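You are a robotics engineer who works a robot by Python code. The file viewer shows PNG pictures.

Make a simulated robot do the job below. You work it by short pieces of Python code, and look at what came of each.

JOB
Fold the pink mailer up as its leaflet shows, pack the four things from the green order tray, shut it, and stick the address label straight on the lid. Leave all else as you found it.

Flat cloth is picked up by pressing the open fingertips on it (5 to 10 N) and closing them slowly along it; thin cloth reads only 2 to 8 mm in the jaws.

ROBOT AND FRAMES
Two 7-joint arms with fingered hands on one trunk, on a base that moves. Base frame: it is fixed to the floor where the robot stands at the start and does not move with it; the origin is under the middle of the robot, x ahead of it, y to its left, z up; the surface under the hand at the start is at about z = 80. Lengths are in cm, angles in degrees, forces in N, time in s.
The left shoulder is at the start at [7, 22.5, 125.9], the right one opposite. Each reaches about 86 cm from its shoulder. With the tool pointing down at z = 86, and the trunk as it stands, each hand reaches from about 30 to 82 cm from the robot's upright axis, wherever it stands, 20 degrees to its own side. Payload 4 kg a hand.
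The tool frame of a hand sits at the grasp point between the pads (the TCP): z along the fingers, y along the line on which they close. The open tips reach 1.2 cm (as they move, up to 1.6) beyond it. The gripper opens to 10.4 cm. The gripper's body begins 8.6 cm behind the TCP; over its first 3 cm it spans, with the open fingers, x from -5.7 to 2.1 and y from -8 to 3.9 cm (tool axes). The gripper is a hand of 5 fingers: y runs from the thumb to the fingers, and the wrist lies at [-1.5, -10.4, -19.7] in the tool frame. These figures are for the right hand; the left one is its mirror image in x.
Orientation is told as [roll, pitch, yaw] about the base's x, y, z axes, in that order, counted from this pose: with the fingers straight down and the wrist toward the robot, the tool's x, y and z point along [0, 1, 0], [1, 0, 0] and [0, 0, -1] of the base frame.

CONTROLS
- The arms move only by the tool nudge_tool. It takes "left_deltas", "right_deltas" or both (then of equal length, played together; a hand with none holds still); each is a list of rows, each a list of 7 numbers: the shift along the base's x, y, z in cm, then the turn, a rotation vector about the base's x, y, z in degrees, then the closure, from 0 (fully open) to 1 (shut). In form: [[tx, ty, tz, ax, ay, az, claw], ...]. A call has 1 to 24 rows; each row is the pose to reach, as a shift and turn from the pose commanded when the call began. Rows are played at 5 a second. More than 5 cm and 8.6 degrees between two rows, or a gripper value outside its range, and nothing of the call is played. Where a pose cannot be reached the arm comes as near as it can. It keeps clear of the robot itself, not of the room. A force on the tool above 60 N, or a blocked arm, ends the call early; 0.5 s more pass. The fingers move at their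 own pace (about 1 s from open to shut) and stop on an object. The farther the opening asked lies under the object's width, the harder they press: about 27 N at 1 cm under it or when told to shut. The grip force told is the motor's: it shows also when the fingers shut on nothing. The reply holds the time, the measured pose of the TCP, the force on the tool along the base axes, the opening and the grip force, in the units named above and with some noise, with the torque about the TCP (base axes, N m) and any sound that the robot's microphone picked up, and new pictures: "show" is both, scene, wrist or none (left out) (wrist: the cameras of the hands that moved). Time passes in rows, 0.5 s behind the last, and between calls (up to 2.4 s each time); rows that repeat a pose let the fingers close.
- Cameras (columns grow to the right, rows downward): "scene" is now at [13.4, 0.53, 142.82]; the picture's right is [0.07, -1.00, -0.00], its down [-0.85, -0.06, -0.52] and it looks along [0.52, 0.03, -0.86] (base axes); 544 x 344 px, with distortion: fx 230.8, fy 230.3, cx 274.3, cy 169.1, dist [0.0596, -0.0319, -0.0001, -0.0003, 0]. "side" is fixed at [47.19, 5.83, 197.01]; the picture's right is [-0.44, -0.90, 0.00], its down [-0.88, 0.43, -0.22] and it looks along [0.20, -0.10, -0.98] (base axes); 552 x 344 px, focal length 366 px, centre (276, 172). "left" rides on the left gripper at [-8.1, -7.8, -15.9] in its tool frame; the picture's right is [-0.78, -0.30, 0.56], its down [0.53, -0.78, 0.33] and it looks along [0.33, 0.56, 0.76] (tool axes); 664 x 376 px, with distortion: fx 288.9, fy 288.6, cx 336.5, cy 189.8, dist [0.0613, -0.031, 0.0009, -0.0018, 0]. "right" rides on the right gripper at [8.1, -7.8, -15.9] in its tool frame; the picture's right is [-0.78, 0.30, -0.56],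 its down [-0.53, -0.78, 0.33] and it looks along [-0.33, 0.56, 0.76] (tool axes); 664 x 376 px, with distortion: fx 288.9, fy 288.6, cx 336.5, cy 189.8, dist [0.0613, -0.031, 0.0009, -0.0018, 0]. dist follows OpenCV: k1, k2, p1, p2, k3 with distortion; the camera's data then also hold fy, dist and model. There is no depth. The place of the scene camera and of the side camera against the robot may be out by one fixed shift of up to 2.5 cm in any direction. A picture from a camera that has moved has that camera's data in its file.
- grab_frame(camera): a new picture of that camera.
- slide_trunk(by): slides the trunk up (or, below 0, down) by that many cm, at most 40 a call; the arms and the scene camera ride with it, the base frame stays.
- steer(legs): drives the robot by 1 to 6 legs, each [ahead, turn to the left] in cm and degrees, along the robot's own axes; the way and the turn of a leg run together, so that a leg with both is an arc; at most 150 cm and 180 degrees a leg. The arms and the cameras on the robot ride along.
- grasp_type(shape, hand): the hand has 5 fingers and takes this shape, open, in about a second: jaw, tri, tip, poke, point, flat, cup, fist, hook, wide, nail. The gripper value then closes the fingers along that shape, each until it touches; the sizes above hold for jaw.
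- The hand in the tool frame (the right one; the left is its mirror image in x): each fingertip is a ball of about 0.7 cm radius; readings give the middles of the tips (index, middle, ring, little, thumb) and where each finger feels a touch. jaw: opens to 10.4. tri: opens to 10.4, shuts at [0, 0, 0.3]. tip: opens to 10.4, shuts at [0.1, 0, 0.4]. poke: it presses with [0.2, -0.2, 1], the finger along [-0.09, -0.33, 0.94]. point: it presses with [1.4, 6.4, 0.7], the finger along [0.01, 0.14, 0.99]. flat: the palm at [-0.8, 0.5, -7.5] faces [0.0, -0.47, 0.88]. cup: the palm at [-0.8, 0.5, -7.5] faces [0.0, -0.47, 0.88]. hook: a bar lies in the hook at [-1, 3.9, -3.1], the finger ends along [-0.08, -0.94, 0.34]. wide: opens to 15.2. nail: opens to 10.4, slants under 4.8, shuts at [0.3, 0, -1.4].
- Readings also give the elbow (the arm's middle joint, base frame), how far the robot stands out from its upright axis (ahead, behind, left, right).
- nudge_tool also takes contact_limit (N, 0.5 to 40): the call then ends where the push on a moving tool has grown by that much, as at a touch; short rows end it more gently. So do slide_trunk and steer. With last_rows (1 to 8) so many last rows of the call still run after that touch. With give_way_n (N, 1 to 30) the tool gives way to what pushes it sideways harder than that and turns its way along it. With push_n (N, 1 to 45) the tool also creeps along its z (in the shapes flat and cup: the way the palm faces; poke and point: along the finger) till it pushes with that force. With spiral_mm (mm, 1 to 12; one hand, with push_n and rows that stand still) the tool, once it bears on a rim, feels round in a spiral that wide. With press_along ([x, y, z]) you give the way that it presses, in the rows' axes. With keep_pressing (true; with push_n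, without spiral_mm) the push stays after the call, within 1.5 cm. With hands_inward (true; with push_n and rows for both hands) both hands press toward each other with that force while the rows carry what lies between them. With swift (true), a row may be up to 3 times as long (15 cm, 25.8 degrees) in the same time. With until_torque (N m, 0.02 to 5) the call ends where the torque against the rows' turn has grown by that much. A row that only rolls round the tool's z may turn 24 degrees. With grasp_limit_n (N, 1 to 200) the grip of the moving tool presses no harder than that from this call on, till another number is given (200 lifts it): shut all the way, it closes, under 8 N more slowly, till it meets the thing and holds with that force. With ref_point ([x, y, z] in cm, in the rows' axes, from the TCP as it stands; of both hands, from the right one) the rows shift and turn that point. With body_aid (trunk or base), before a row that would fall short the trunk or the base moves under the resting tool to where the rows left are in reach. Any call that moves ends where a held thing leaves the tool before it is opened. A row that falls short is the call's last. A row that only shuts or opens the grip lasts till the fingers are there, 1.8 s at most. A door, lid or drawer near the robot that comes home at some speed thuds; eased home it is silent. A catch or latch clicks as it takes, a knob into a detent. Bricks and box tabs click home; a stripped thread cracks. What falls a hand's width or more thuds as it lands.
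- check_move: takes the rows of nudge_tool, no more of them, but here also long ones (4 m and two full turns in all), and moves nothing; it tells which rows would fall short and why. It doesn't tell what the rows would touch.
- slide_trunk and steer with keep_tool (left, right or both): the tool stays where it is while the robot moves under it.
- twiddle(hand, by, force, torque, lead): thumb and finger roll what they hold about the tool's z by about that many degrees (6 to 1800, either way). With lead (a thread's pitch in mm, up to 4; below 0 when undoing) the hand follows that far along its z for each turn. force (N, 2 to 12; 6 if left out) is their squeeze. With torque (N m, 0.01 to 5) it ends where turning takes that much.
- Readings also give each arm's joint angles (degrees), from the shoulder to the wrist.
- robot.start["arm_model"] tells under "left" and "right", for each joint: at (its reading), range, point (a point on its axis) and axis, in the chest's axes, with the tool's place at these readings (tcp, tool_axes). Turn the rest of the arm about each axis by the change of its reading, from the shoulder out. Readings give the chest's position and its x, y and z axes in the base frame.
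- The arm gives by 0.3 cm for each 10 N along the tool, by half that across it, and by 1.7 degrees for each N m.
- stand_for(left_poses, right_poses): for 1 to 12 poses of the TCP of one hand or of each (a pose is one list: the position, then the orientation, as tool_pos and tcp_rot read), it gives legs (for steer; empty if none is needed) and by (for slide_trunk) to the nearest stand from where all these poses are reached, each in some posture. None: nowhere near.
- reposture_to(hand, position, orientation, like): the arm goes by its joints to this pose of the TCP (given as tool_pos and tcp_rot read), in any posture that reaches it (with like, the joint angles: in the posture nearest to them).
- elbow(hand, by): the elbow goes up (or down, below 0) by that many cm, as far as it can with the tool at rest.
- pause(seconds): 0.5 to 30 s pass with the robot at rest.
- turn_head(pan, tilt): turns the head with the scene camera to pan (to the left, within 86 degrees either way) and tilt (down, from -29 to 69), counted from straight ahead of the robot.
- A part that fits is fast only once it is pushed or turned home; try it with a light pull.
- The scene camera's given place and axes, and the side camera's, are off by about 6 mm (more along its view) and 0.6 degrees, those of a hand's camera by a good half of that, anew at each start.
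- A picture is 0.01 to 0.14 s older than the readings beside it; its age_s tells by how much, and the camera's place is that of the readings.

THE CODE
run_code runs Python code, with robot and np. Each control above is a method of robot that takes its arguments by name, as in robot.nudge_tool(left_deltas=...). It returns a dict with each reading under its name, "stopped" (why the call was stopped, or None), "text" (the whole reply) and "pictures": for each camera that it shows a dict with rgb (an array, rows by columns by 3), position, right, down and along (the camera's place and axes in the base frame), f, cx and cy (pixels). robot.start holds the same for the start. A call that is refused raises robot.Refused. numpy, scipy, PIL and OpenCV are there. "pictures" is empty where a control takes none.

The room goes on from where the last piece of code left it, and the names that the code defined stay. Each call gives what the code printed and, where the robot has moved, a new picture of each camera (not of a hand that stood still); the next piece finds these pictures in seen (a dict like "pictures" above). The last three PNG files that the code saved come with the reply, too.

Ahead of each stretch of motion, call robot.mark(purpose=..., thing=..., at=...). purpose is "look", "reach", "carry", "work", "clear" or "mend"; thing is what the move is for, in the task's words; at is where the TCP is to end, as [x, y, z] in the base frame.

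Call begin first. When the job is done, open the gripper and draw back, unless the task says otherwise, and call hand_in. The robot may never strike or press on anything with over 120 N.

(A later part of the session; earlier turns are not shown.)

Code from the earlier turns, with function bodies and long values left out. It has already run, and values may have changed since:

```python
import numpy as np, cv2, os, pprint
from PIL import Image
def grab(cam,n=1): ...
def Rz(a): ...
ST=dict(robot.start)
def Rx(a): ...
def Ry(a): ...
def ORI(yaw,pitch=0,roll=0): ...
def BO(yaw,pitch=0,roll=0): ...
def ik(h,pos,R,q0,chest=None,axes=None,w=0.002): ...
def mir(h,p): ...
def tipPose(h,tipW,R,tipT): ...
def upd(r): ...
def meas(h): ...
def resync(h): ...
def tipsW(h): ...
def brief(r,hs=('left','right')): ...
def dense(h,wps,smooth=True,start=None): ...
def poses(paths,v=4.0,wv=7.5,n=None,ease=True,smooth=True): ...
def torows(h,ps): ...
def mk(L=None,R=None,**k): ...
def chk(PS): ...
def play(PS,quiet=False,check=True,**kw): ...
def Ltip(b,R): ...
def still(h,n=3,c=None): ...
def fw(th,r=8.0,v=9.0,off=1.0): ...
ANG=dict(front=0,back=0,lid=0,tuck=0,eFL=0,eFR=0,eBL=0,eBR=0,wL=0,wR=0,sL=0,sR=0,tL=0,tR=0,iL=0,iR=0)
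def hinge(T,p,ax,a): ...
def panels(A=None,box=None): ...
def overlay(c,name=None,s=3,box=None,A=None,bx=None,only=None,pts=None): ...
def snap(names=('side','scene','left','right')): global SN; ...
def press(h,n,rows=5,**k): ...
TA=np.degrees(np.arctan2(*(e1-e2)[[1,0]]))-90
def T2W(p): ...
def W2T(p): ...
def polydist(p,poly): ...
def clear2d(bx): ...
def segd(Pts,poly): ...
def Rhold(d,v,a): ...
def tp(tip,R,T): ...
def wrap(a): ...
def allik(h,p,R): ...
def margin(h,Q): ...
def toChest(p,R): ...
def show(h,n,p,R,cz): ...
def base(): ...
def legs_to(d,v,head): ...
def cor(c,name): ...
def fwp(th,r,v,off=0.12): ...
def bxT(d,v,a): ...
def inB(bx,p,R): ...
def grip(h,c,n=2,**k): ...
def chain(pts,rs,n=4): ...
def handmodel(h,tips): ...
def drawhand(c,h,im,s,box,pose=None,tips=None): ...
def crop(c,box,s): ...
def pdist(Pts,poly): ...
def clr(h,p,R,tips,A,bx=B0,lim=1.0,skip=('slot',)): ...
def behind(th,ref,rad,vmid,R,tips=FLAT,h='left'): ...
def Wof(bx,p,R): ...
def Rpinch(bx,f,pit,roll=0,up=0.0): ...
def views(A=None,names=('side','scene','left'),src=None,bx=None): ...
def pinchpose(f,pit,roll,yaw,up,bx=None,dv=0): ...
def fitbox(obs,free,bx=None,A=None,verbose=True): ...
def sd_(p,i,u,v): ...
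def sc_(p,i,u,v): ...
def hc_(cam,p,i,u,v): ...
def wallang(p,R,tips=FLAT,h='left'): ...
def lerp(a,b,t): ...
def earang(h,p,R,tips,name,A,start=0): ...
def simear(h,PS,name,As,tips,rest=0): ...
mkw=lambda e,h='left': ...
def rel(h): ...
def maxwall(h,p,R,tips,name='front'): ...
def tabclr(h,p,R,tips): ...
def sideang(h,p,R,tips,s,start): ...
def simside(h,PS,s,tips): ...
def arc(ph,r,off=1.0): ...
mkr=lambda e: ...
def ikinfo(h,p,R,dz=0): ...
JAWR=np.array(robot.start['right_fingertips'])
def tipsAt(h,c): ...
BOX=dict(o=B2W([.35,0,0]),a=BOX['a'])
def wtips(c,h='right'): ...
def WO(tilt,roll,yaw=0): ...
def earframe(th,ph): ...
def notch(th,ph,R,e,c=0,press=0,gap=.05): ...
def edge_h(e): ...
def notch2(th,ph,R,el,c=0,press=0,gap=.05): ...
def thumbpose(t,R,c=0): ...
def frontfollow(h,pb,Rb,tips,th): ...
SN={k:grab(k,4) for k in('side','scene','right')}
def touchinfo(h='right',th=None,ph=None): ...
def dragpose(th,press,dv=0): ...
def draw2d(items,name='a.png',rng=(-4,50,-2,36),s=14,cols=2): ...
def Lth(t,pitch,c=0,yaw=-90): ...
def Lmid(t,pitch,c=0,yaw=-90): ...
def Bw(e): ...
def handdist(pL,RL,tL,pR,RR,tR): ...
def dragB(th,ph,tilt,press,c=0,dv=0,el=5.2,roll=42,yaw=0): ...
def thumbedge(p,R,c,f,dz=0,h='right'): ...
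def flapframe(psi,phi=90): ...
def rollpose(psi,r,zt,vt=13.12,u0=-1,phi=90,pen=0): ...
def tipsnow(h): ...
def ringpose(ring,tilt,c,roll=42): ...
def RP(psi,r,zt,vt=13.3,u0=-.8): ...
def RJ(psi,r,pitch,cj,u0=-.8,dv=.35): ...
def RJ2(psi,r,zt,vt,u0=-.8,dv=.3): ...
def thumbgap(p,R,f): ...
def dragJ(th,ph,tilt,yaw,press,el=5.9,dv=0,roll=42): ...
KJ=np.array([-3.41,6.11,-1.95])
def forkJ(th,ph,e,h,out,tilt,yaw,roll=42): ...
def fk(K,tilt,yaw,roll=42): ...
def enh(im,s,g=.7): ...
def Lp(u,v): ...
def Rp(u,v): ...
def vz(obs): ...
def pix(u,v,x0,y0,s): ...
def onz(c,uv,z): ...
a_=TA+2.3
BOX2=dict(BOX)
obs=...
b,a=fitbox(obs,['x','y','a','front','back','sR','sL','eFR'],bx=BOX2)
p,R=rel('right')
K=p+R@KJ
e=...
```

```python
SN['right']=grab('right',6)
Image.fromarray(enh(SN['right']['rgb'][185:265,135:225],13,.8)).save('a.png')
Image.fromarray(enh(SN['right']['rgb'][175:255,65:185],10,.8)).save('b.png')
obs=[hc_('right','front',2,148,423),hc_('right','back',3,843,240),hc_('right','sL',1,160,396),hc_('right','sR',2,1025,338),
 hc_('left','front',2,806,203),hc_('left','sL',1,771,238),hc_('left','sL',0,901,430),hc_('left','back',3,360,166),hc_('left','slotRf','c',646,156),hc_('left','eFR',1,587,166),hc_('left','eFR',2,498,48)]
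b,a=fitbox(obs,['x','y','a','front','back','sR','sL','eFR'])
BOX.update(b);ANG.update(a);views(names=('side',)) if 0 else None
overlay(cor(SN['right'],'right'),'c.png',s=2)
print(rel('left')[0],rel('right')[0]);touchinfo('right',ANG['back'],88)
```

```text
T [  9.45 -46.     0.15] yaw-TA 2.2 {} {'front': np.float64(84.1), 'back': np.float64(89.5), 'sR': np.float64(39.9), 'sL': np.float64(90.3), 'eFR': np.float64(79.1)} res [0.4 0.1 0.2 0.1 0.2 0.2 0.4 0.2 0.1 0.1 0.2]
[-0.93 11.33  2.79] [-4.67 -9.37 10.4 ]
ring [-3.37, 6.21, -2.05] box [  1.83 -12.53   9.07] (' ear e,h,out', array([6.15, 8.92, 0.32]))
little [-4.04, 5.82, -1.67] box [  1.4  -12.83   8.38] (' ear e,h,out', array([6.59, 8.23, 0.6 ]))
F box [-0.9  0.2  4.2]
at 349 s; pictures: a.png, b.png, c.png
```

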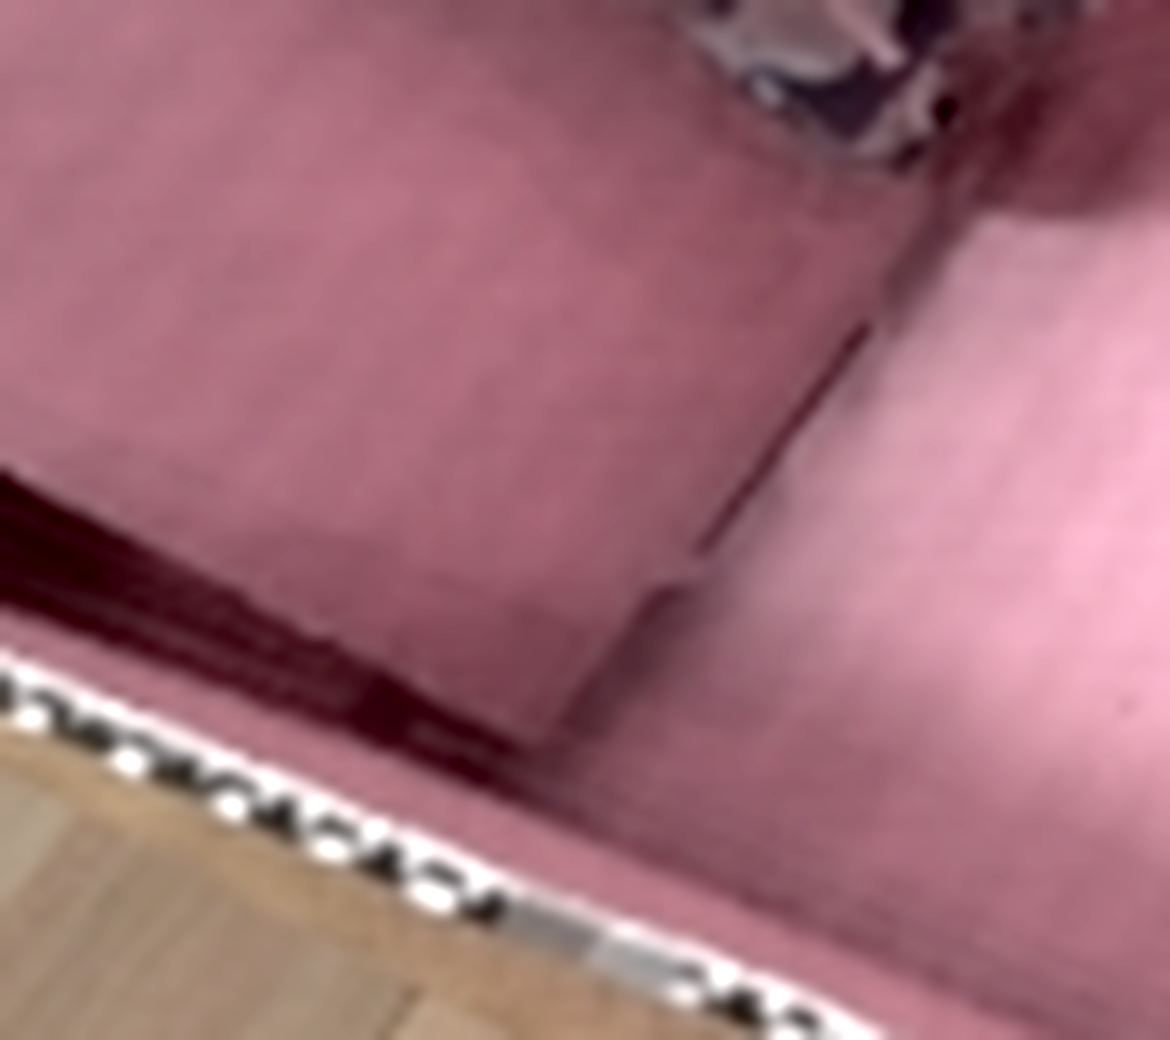

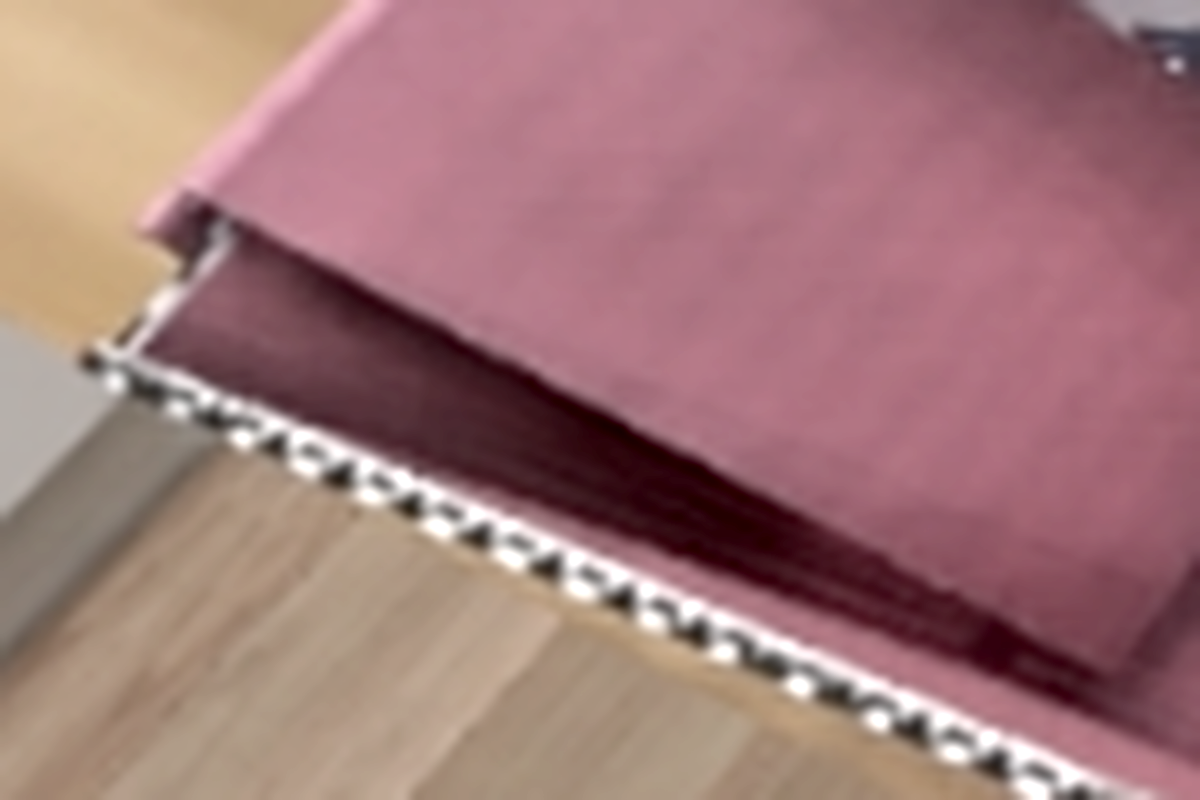

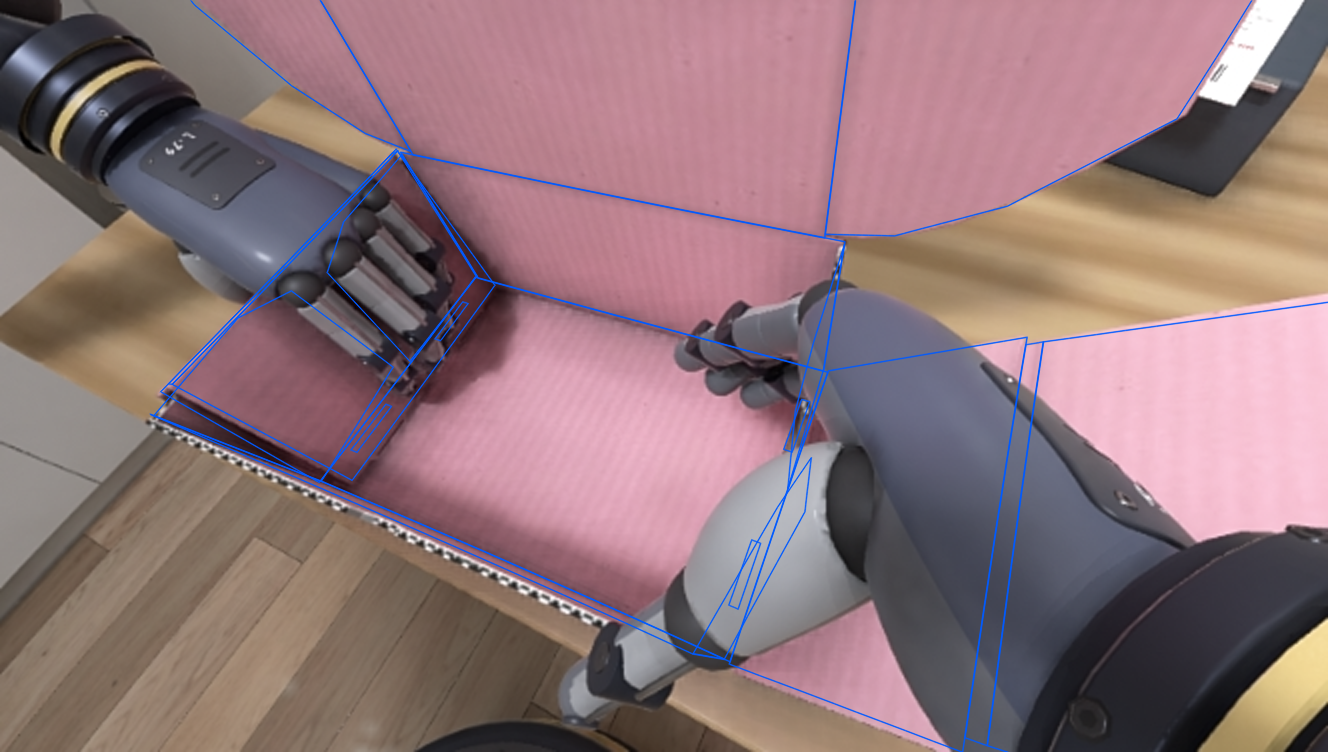

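```python
p,R=rel('left')
rows=[(p+(np.array([-.9,11.85,2.85])-p)*f,ORI(-90,6),c) for f,c in zip([.25,.5,.75,1,1,1],[.78,.82,.86,.9,1,1])]
robot.mark(purpose='mend',thing='left inner flap of the pink mailer (tabs into slots)',at=inB(BOX,*rows[-1][:2])[0].tolist())
r=play({'left':Bw(rows)},grasp_limit_n=12)
if r['stopped']: resync('right')
touchinfo('left');print(ST['left_fingertips'])
SN['right']=grab('right',6);C12=SN['right']
Image.fromarray(enh(SN['right']['rgb'][180:260,130:220],13,.8)).save('a.png')
Image.fromarray(enh(SN['right']['rgb'][175:255,65:185],10,.8)).save('b.png')
Image.fromarray(enh(SN['right']['rgb'][110:200,190:280],12,.7)).save('c.png')
```

```text
6 rows: every row is in reach
 > left_mean force: [-0.92, -0.44, -0.02]
 > left_touch: [[-0.55, 0.51, 0.22], [1.15, 0.37, 0.21], -, [4.29, 0.64, -1.2], [-0.15, -0.53, 0.22]]
 > right_mean force: [-0.77, 1.53, 4.29]
 > right_touch: [-, -, [-3.4, 6.28, -2.02], [-4.12, 5.81, -1.66], -]
 > left joints allow a turn about the tool's z of: [160.0, -140.0]
left pos [58.48, 24.01, 82.87] B [-1.  12.   2.7] rot [0.0, -5.5, -118.3] F [0.3, 0.2, 0.3] w 1.17 g 12.0 q [21, 39, -39, 105, 74, -66, -49]
index [-0.55, 0.51, 0.22] box [-1.51 11.44  2.55] 
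middle [1.15, 0.37, 0.21] box [ 0.19 11.57  2.55] 
little [4.29, 0.64, -1.2] box [ 3.33 11.43  3.98] 
thumb [-0.15, -0.53, 0.22] box [-1.11 12.47  2.45] 
F box [0.2 0.3 0.3]
[[-0.6, 1.05, 0.28], [1.1, 1.0, 0.28], [2.8, 1.46, -0.05], [4.34, 1.1, -1.18], [-0.06, -1.0, 0.17]]
at 351 s; pictures: scene, left, side, a.png, b.png, c.png
```

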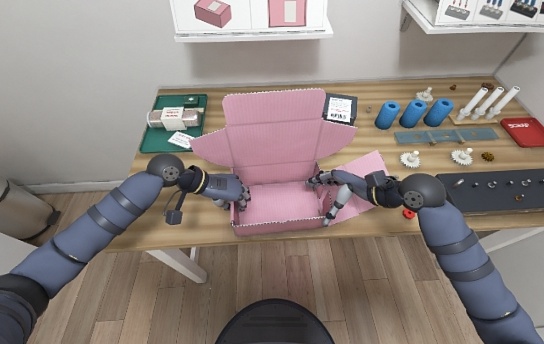

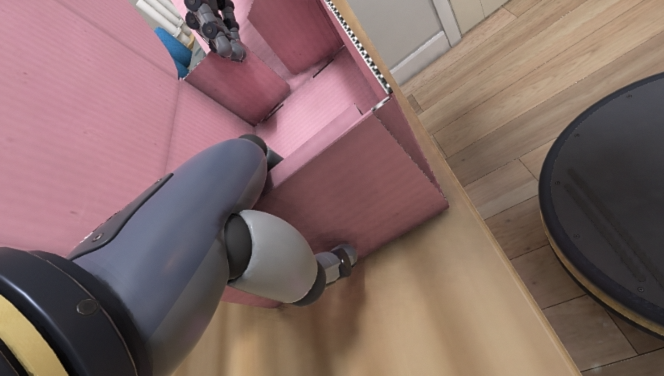

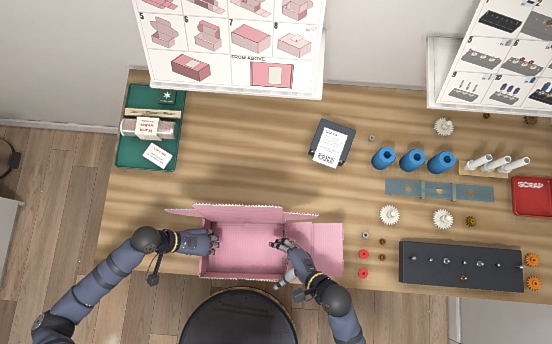

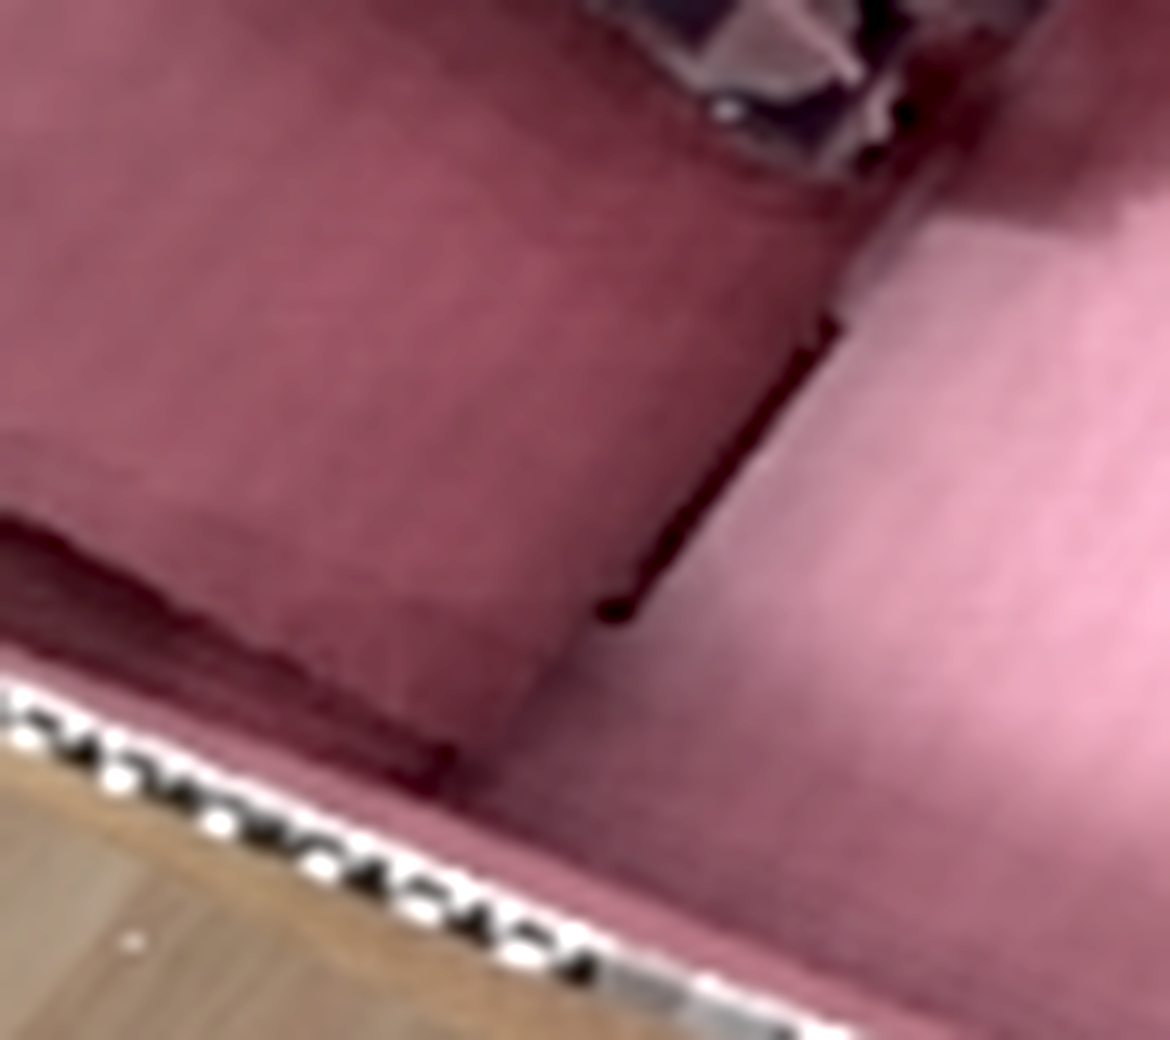

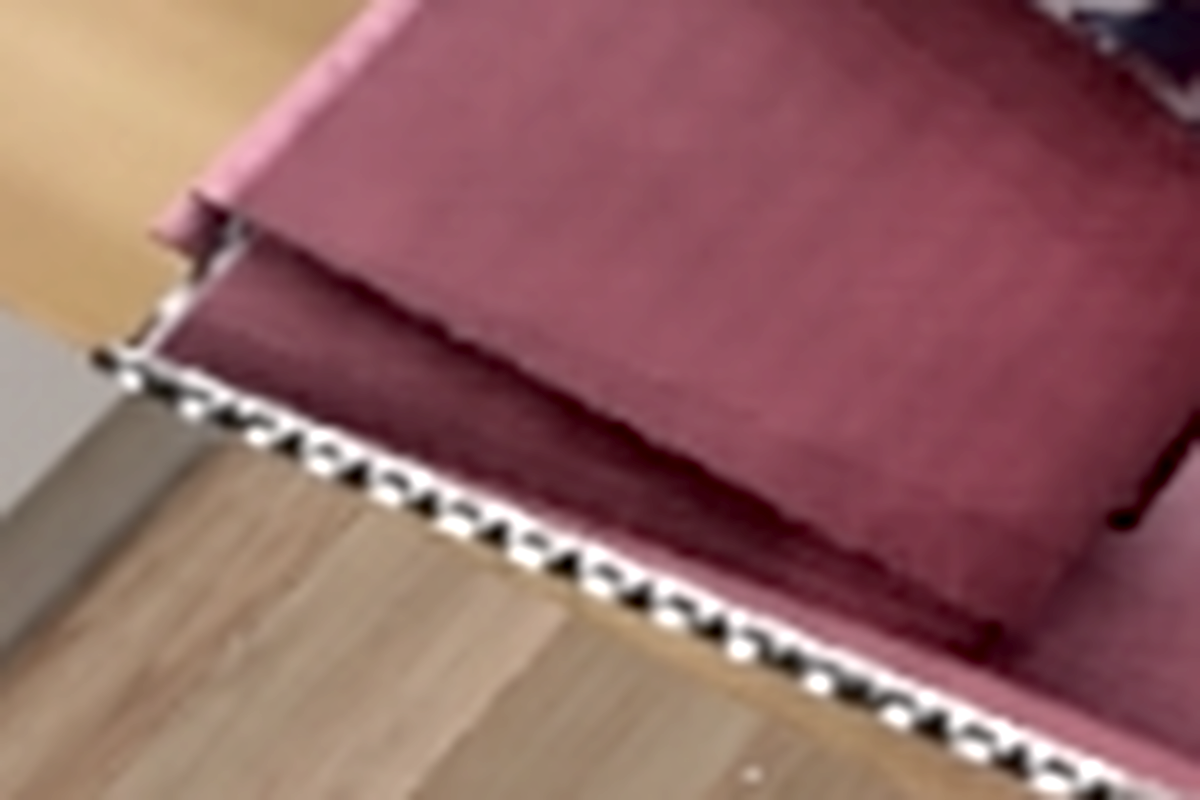

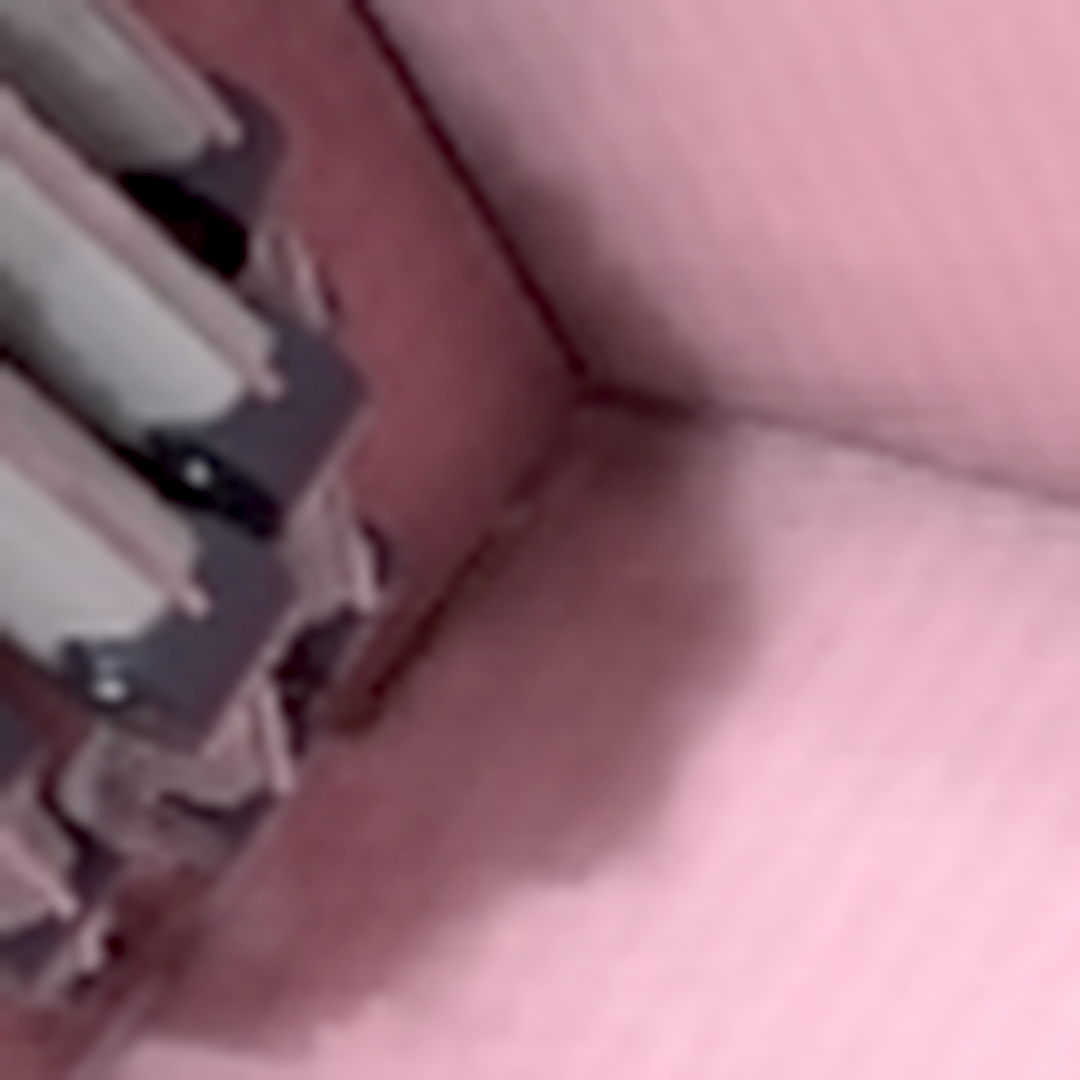

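```python
r=press('left',30,rows=8);print('click' in r['text'],ST['left_moment']);touchinfo('left')
SN['right']=grab('right',6);C30=SN['right']
Image.fromarray(enh(SN['right']['rgb'][180:260,130:220],13,.8)).save('a.png')
Image.fromarray(enh(SN['right']['rgb'][175:255,65:185],10,.8)).save('b.png')
Image.fromarray(enh(SN['right']['rgb'][50:150,150:260],10,.8)).save('c.png')
```

```text
> left_mean force: [-0.72, 4.34, 21.88]
 > left_still pressing with: 30
 > left_touch: [[-0.58, 0.27, 0.16], [1.17, 0.37, 0.25], -, [4.29, 0.38, -1.29], [-0.1, -0.67, 0.14]]
 > right_mean force: [1.63, -0.07, 2.81]
 > right_touch: [-, -, [-3.45, 6.36, -1.87], [-4.0, 5.76, -1.73], -]
 > left joints allow a turn about the tool's z of: [160.0, -130.0]
left pos [58.55, 23.74, 82.47] B [-0.8 11.8  2.3] rot [1.4, -5.5, -118.3] F [-0.2, 5.1, 28.6] w 1.16 g 12.0 q [21, 38, -40, 104, 73, -65, -50]
False [0.3, -0.65, -0.05]
index [-0.58, 0.27, 0.16] box [-1.34 11.48  2.17] 
middle [1.17, 0.37, 0.25] box [ 0.41 11.37  2.14] 
little [4.29, 0.38, -1.29] box [ 3.49 11.51  3.74] 
thumb [-0.1, -0.67, 0.14] box [-0.86 12.41  2.11] 
F box [-2.6  4.4 28.6]
at 352 s; pictures: scene, left, side, a.png, b.png, c.png
```

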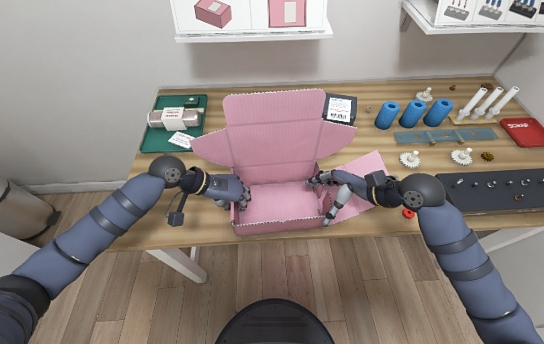

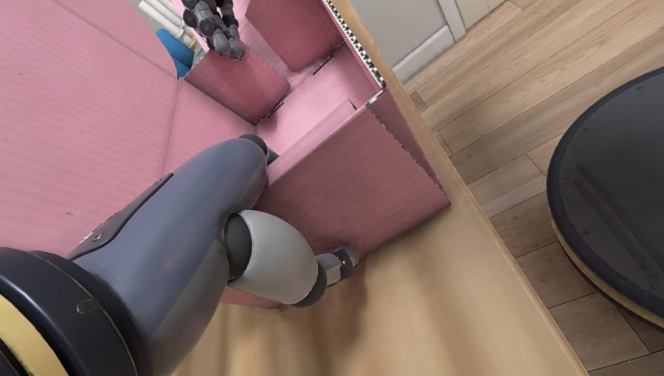

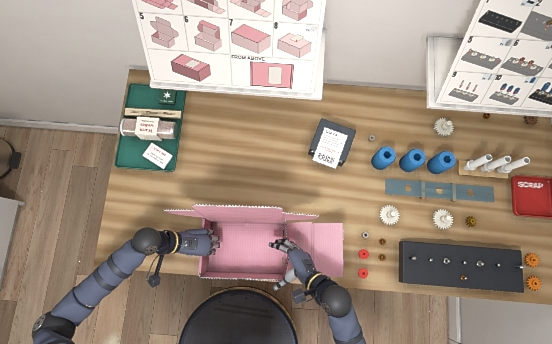

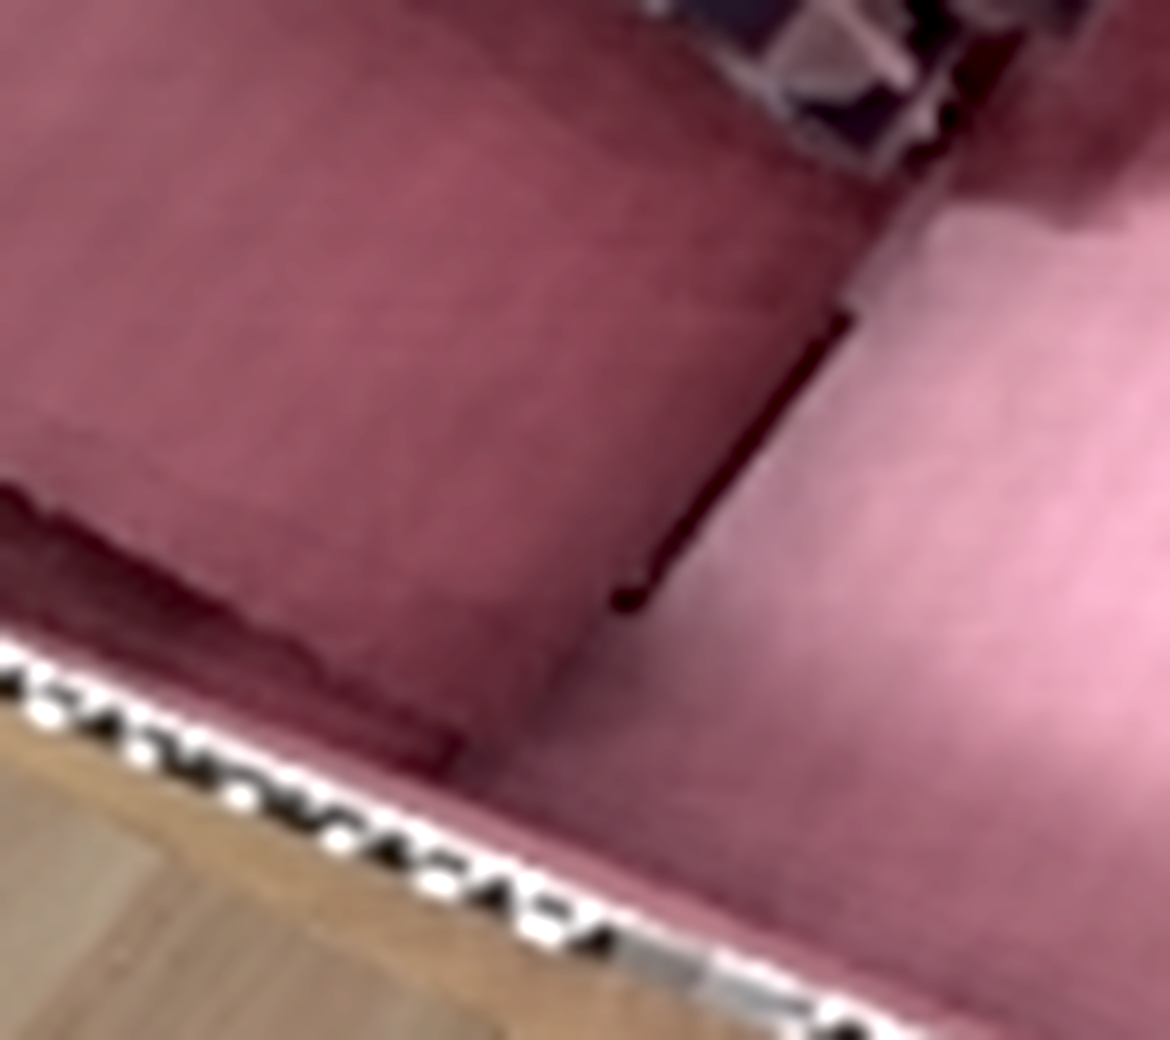

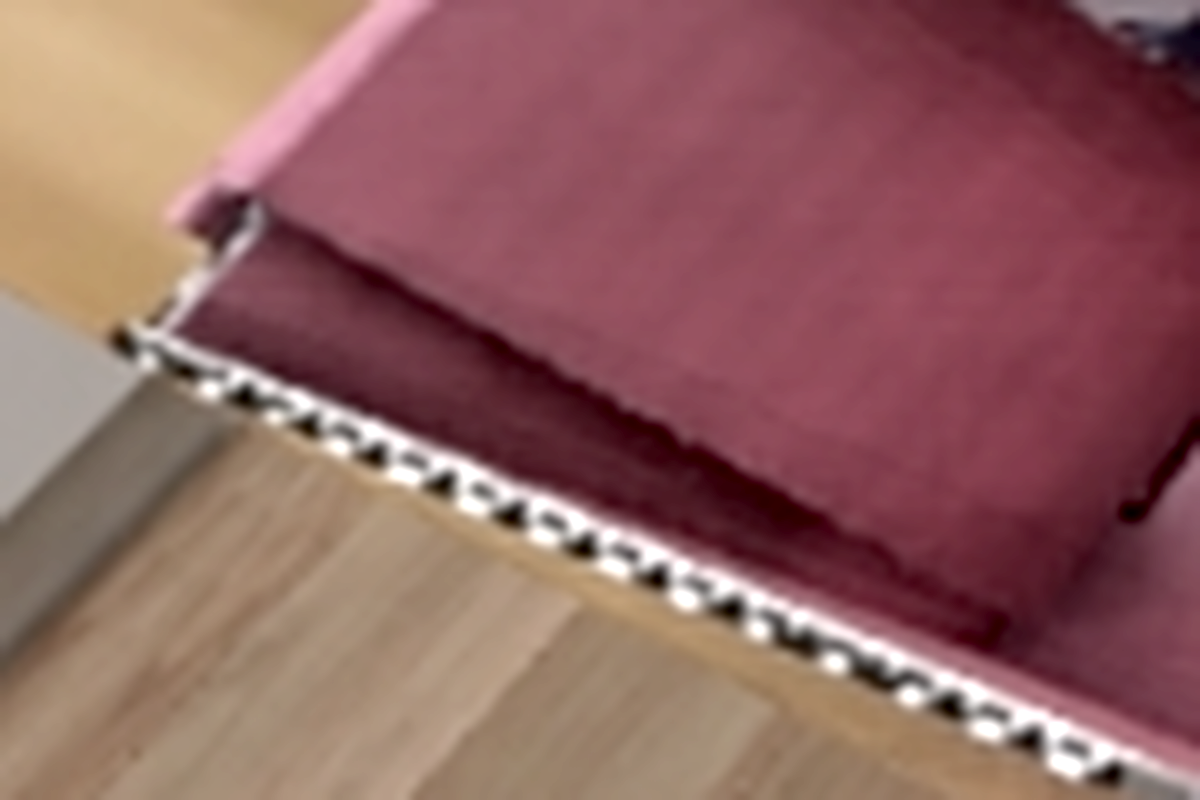

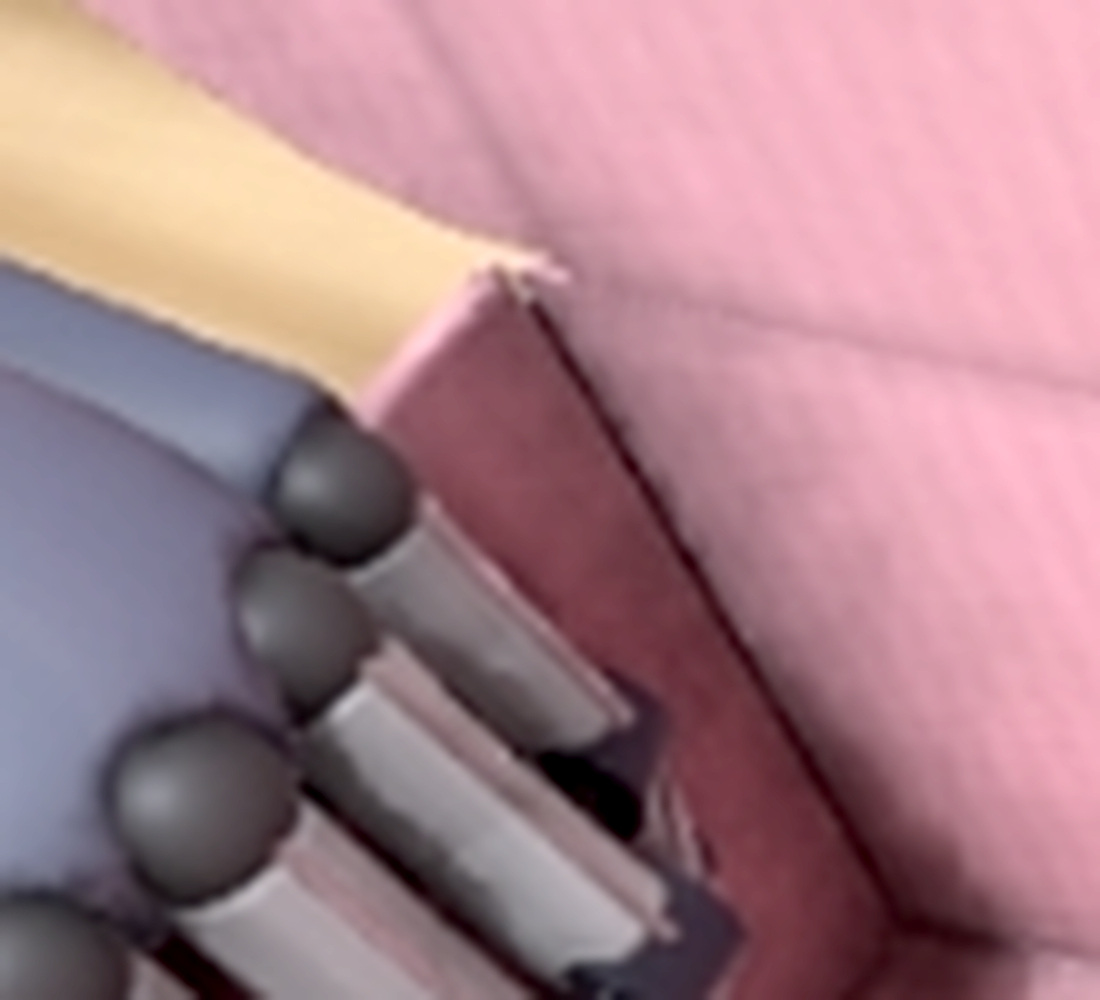

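```python
def earF(th,ph):
    o,w,ed,ou=earframe(th,ph);m=np.array([-1,1,1.]);return o*m,w*m,ed*m,ou*m
def forkF(th,ph,e,h,out,tilt=-8,yaw=0,roll=42):
    o,w,ed,ou=earF(th,ph);return fk(o+ed*e+w*h+ou*out,tilt,yaw,roll)
BOX['o']=BOX['o']+Rz(BOX['a'])@[.2,-.15,0]
resync('right');p,R=rel('right');K=p+R@KJ
e=[fk(K+[-.2,0,1.2],-6,8),fk(K+[-2.5,-.2,2.4],-7,4),forkF(85,80.5,4.4,11,0,-8,-2),forkF(85,80.5,4.3,9.45,0,-8,-2)]
for q in e: print(q[0].round(2),clr('right',q[0],q[1],JAWR,{'front':85},lim=.6),ikinfo('right',*inB(BOX,q[0],q[1])))
robot.mark(purpose='reach',thing='front right ear of the pink mailer',at=inB(BOX,*e[-1][:2])[0].tolist())
r=play(mk(R=Bw(e),v=1.5,wv=5));touchinfo('right')
o,w,ed,ou=earF(85,80.5);print([np.round([(q-o)@ed,(q-o)@w,(q-o)@ou],2) for q in (Rz(-BOX['a'])@(tipsnow('right')-BOX['o']).T).T])
snap();views({'front':85},names=('left','right'))
```

```text
[-5.34 -9.31 11.68] {'eBR': (0.1, 'little')} ([0, 4, 6, 123, 47, -94, 13], 20)
[-7.39 -9.07 12.98] {'eFR': (0.5, 'little')} ([-4, 0, 8, 130, 43, -98, 16], 13)
[-10.33  -8.68  13.11] {'eFR': (-0.1, 'little')} ([-11, -2, 8, 138, 39, -95, 20], 6)
[-10.3   -8.67  11.56] {'eFR': (-0.4, 'little')} ([-13, -2, 7, 136, 39, -92, 18], 8)
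7 rows: every row is in reach
 > left_still pressing with: 30
 > left_touch: [[-0.54, 0.14, 0.23], [1.16, 0.22, 0.23], -, [4.35, 0.34, -1.28], [-0.11, -0.71, 0.22]]
 > right_touch: [-, -, [-3.25, 6.07, -1.93], [-3.85, 5.69, -1.59], -]
 > right joints allow a turn about the tool's z of: [110.0, -220.0]
right pos [40.53, 9.92, 91.69] B [-10.3  -8.8  11.5] rot [42.0, 7.8, -30.4] F [0.3, 1.0, 5.5] w 10.14 g 0.1 q [-12, 32, -9, 136, 46, -68, 45]
ring [-3.25, 6.07, -1.93] box [ -4.56 -12.72   9.98] 
little [-3.85, 5.69, -1.59] box [ -5.03 -12.92   9.39] 
F box [-0.2  1.   5.5]
[array([ 3.64, 10.48, -4.33]), array([ 3.66,  9.29, -3.01]), array([ 3.79,  8.6 , -1.64]), array([3.82, 8.93, 0.89]), array([-7.7 , 12.89, -2.29])]
at 354 s; pictures: scene, right, side, a.png, b.png
```

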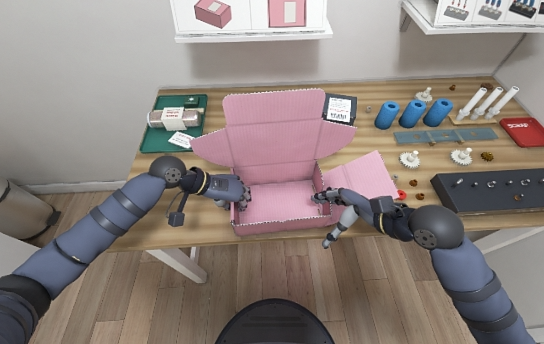

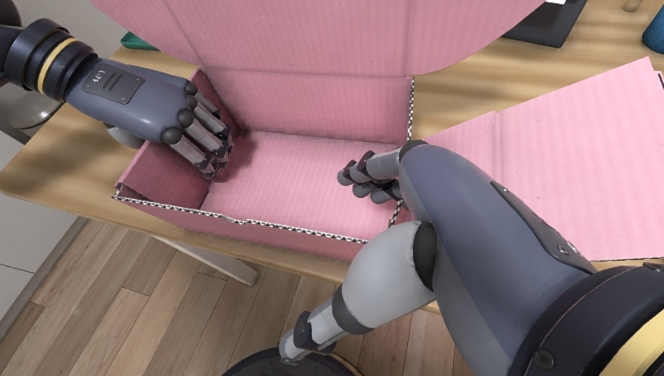

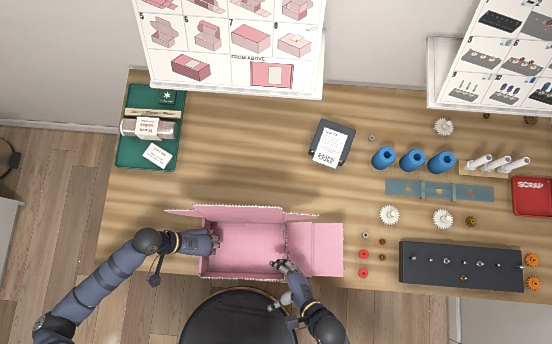

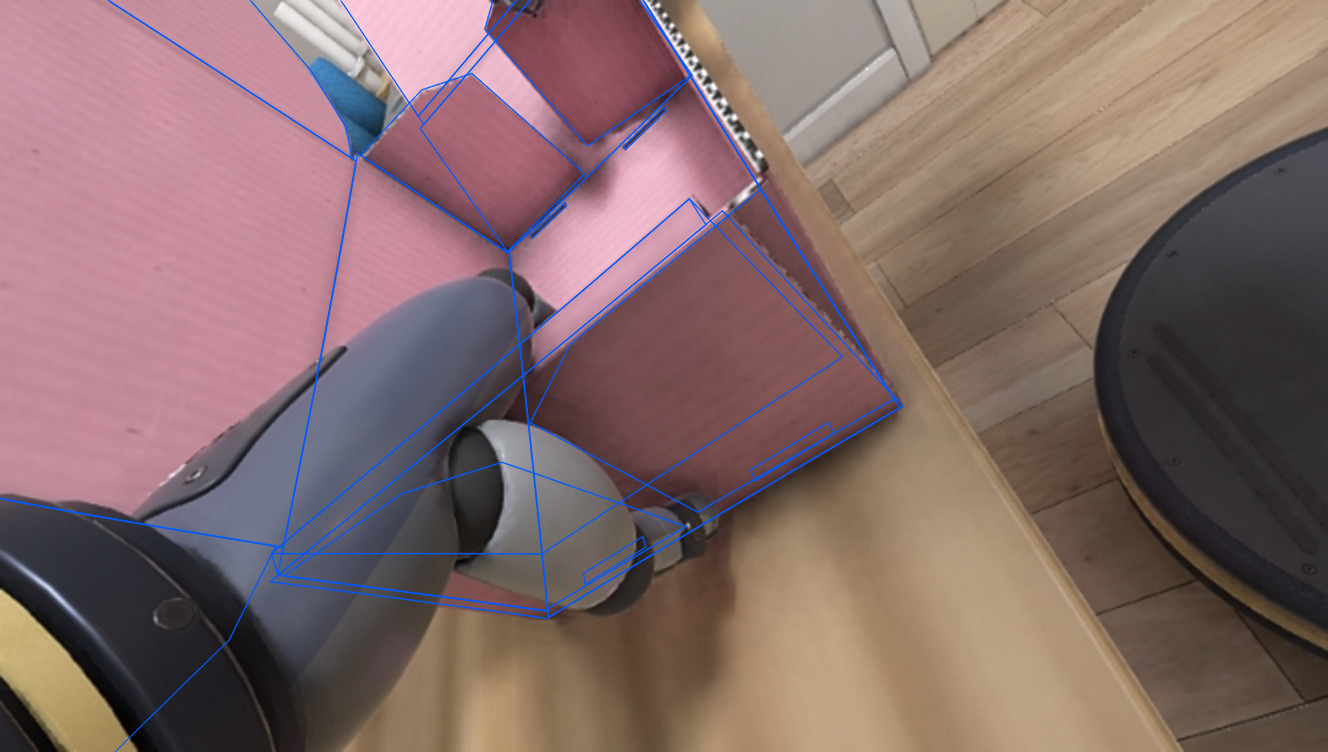

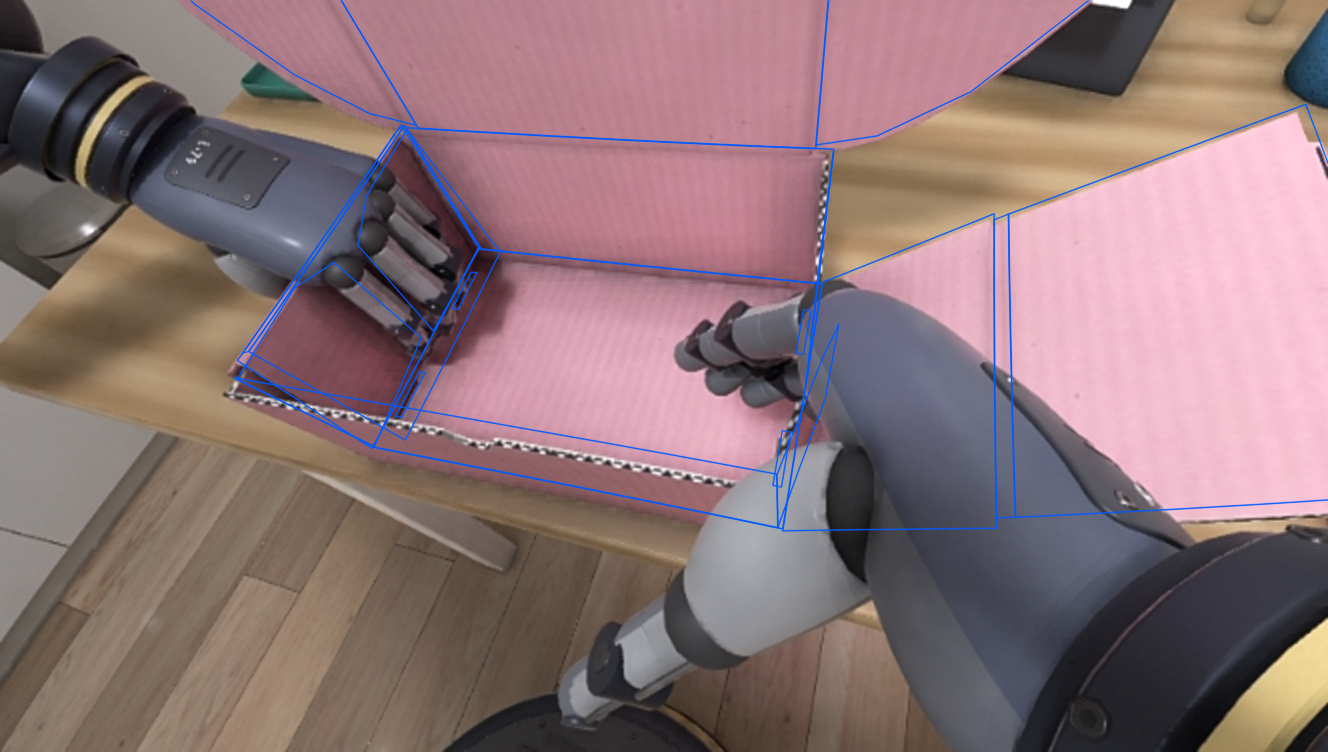

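```python
e=[forkF(85.5,88,4.3,9.4,0,-8,-2),forkF(88,90,4.3,9.15,0,-8,-2),forkF(90.5,90.5,4.3,8.95,0,-8,-2)]
robot.mark(purpose='mend',thing='front wall of the pink mailer',at=inB(BOX,*e[-1][:2])[0].tolist())
r=play(mk(R=Bw(e),v=.25));touchinfo('right');print('click' in r['text'])
snap();views({'front':90,'eFR':90,'tL':80,'iL':100},names=('left','right'))
Image.fromarray(enh(SN['right']['rgb'][150:230,100:230],9,.8)).save('c.png')
```

```text
9 rows: every row is in reach
 > left_still pressing with: 30
 > left_touch: [[-0.6, 0.19, 0.19], [1.15, 0.21, 0.16], -, [4.31, 0.2, -1.33], [-0.02, -0.66, 0.3]]
 > right_touch: [-, -, [-3.28, 5.98, -1.98], [-4.07, 5.66, -1.57], -]
 > right joints allow a turn about the tool's z of: [110.0, -220.0]
 > heard: click, click
right pos [41.6, 9.97, 91.17] B [-9.4 -8.2 11. ] rot [41.3, 7.0, -30.5] F [-1.1, -0.1, 9.6] w 10.14 g 0.1 q [-11, 30, -11, 135, 44, -67, 44]
ring [-3.28, 5.98, -1.98] box [ -3.71 -12.24   9.62] 
little [-4.07, 5.66, -1.57] box [ -4.14 -12.54   8.83] 
F box [-0.9 -0.6  9.6]
True
at 356 s; pictures: scene, right, side, a.png, b.png, c.png
```

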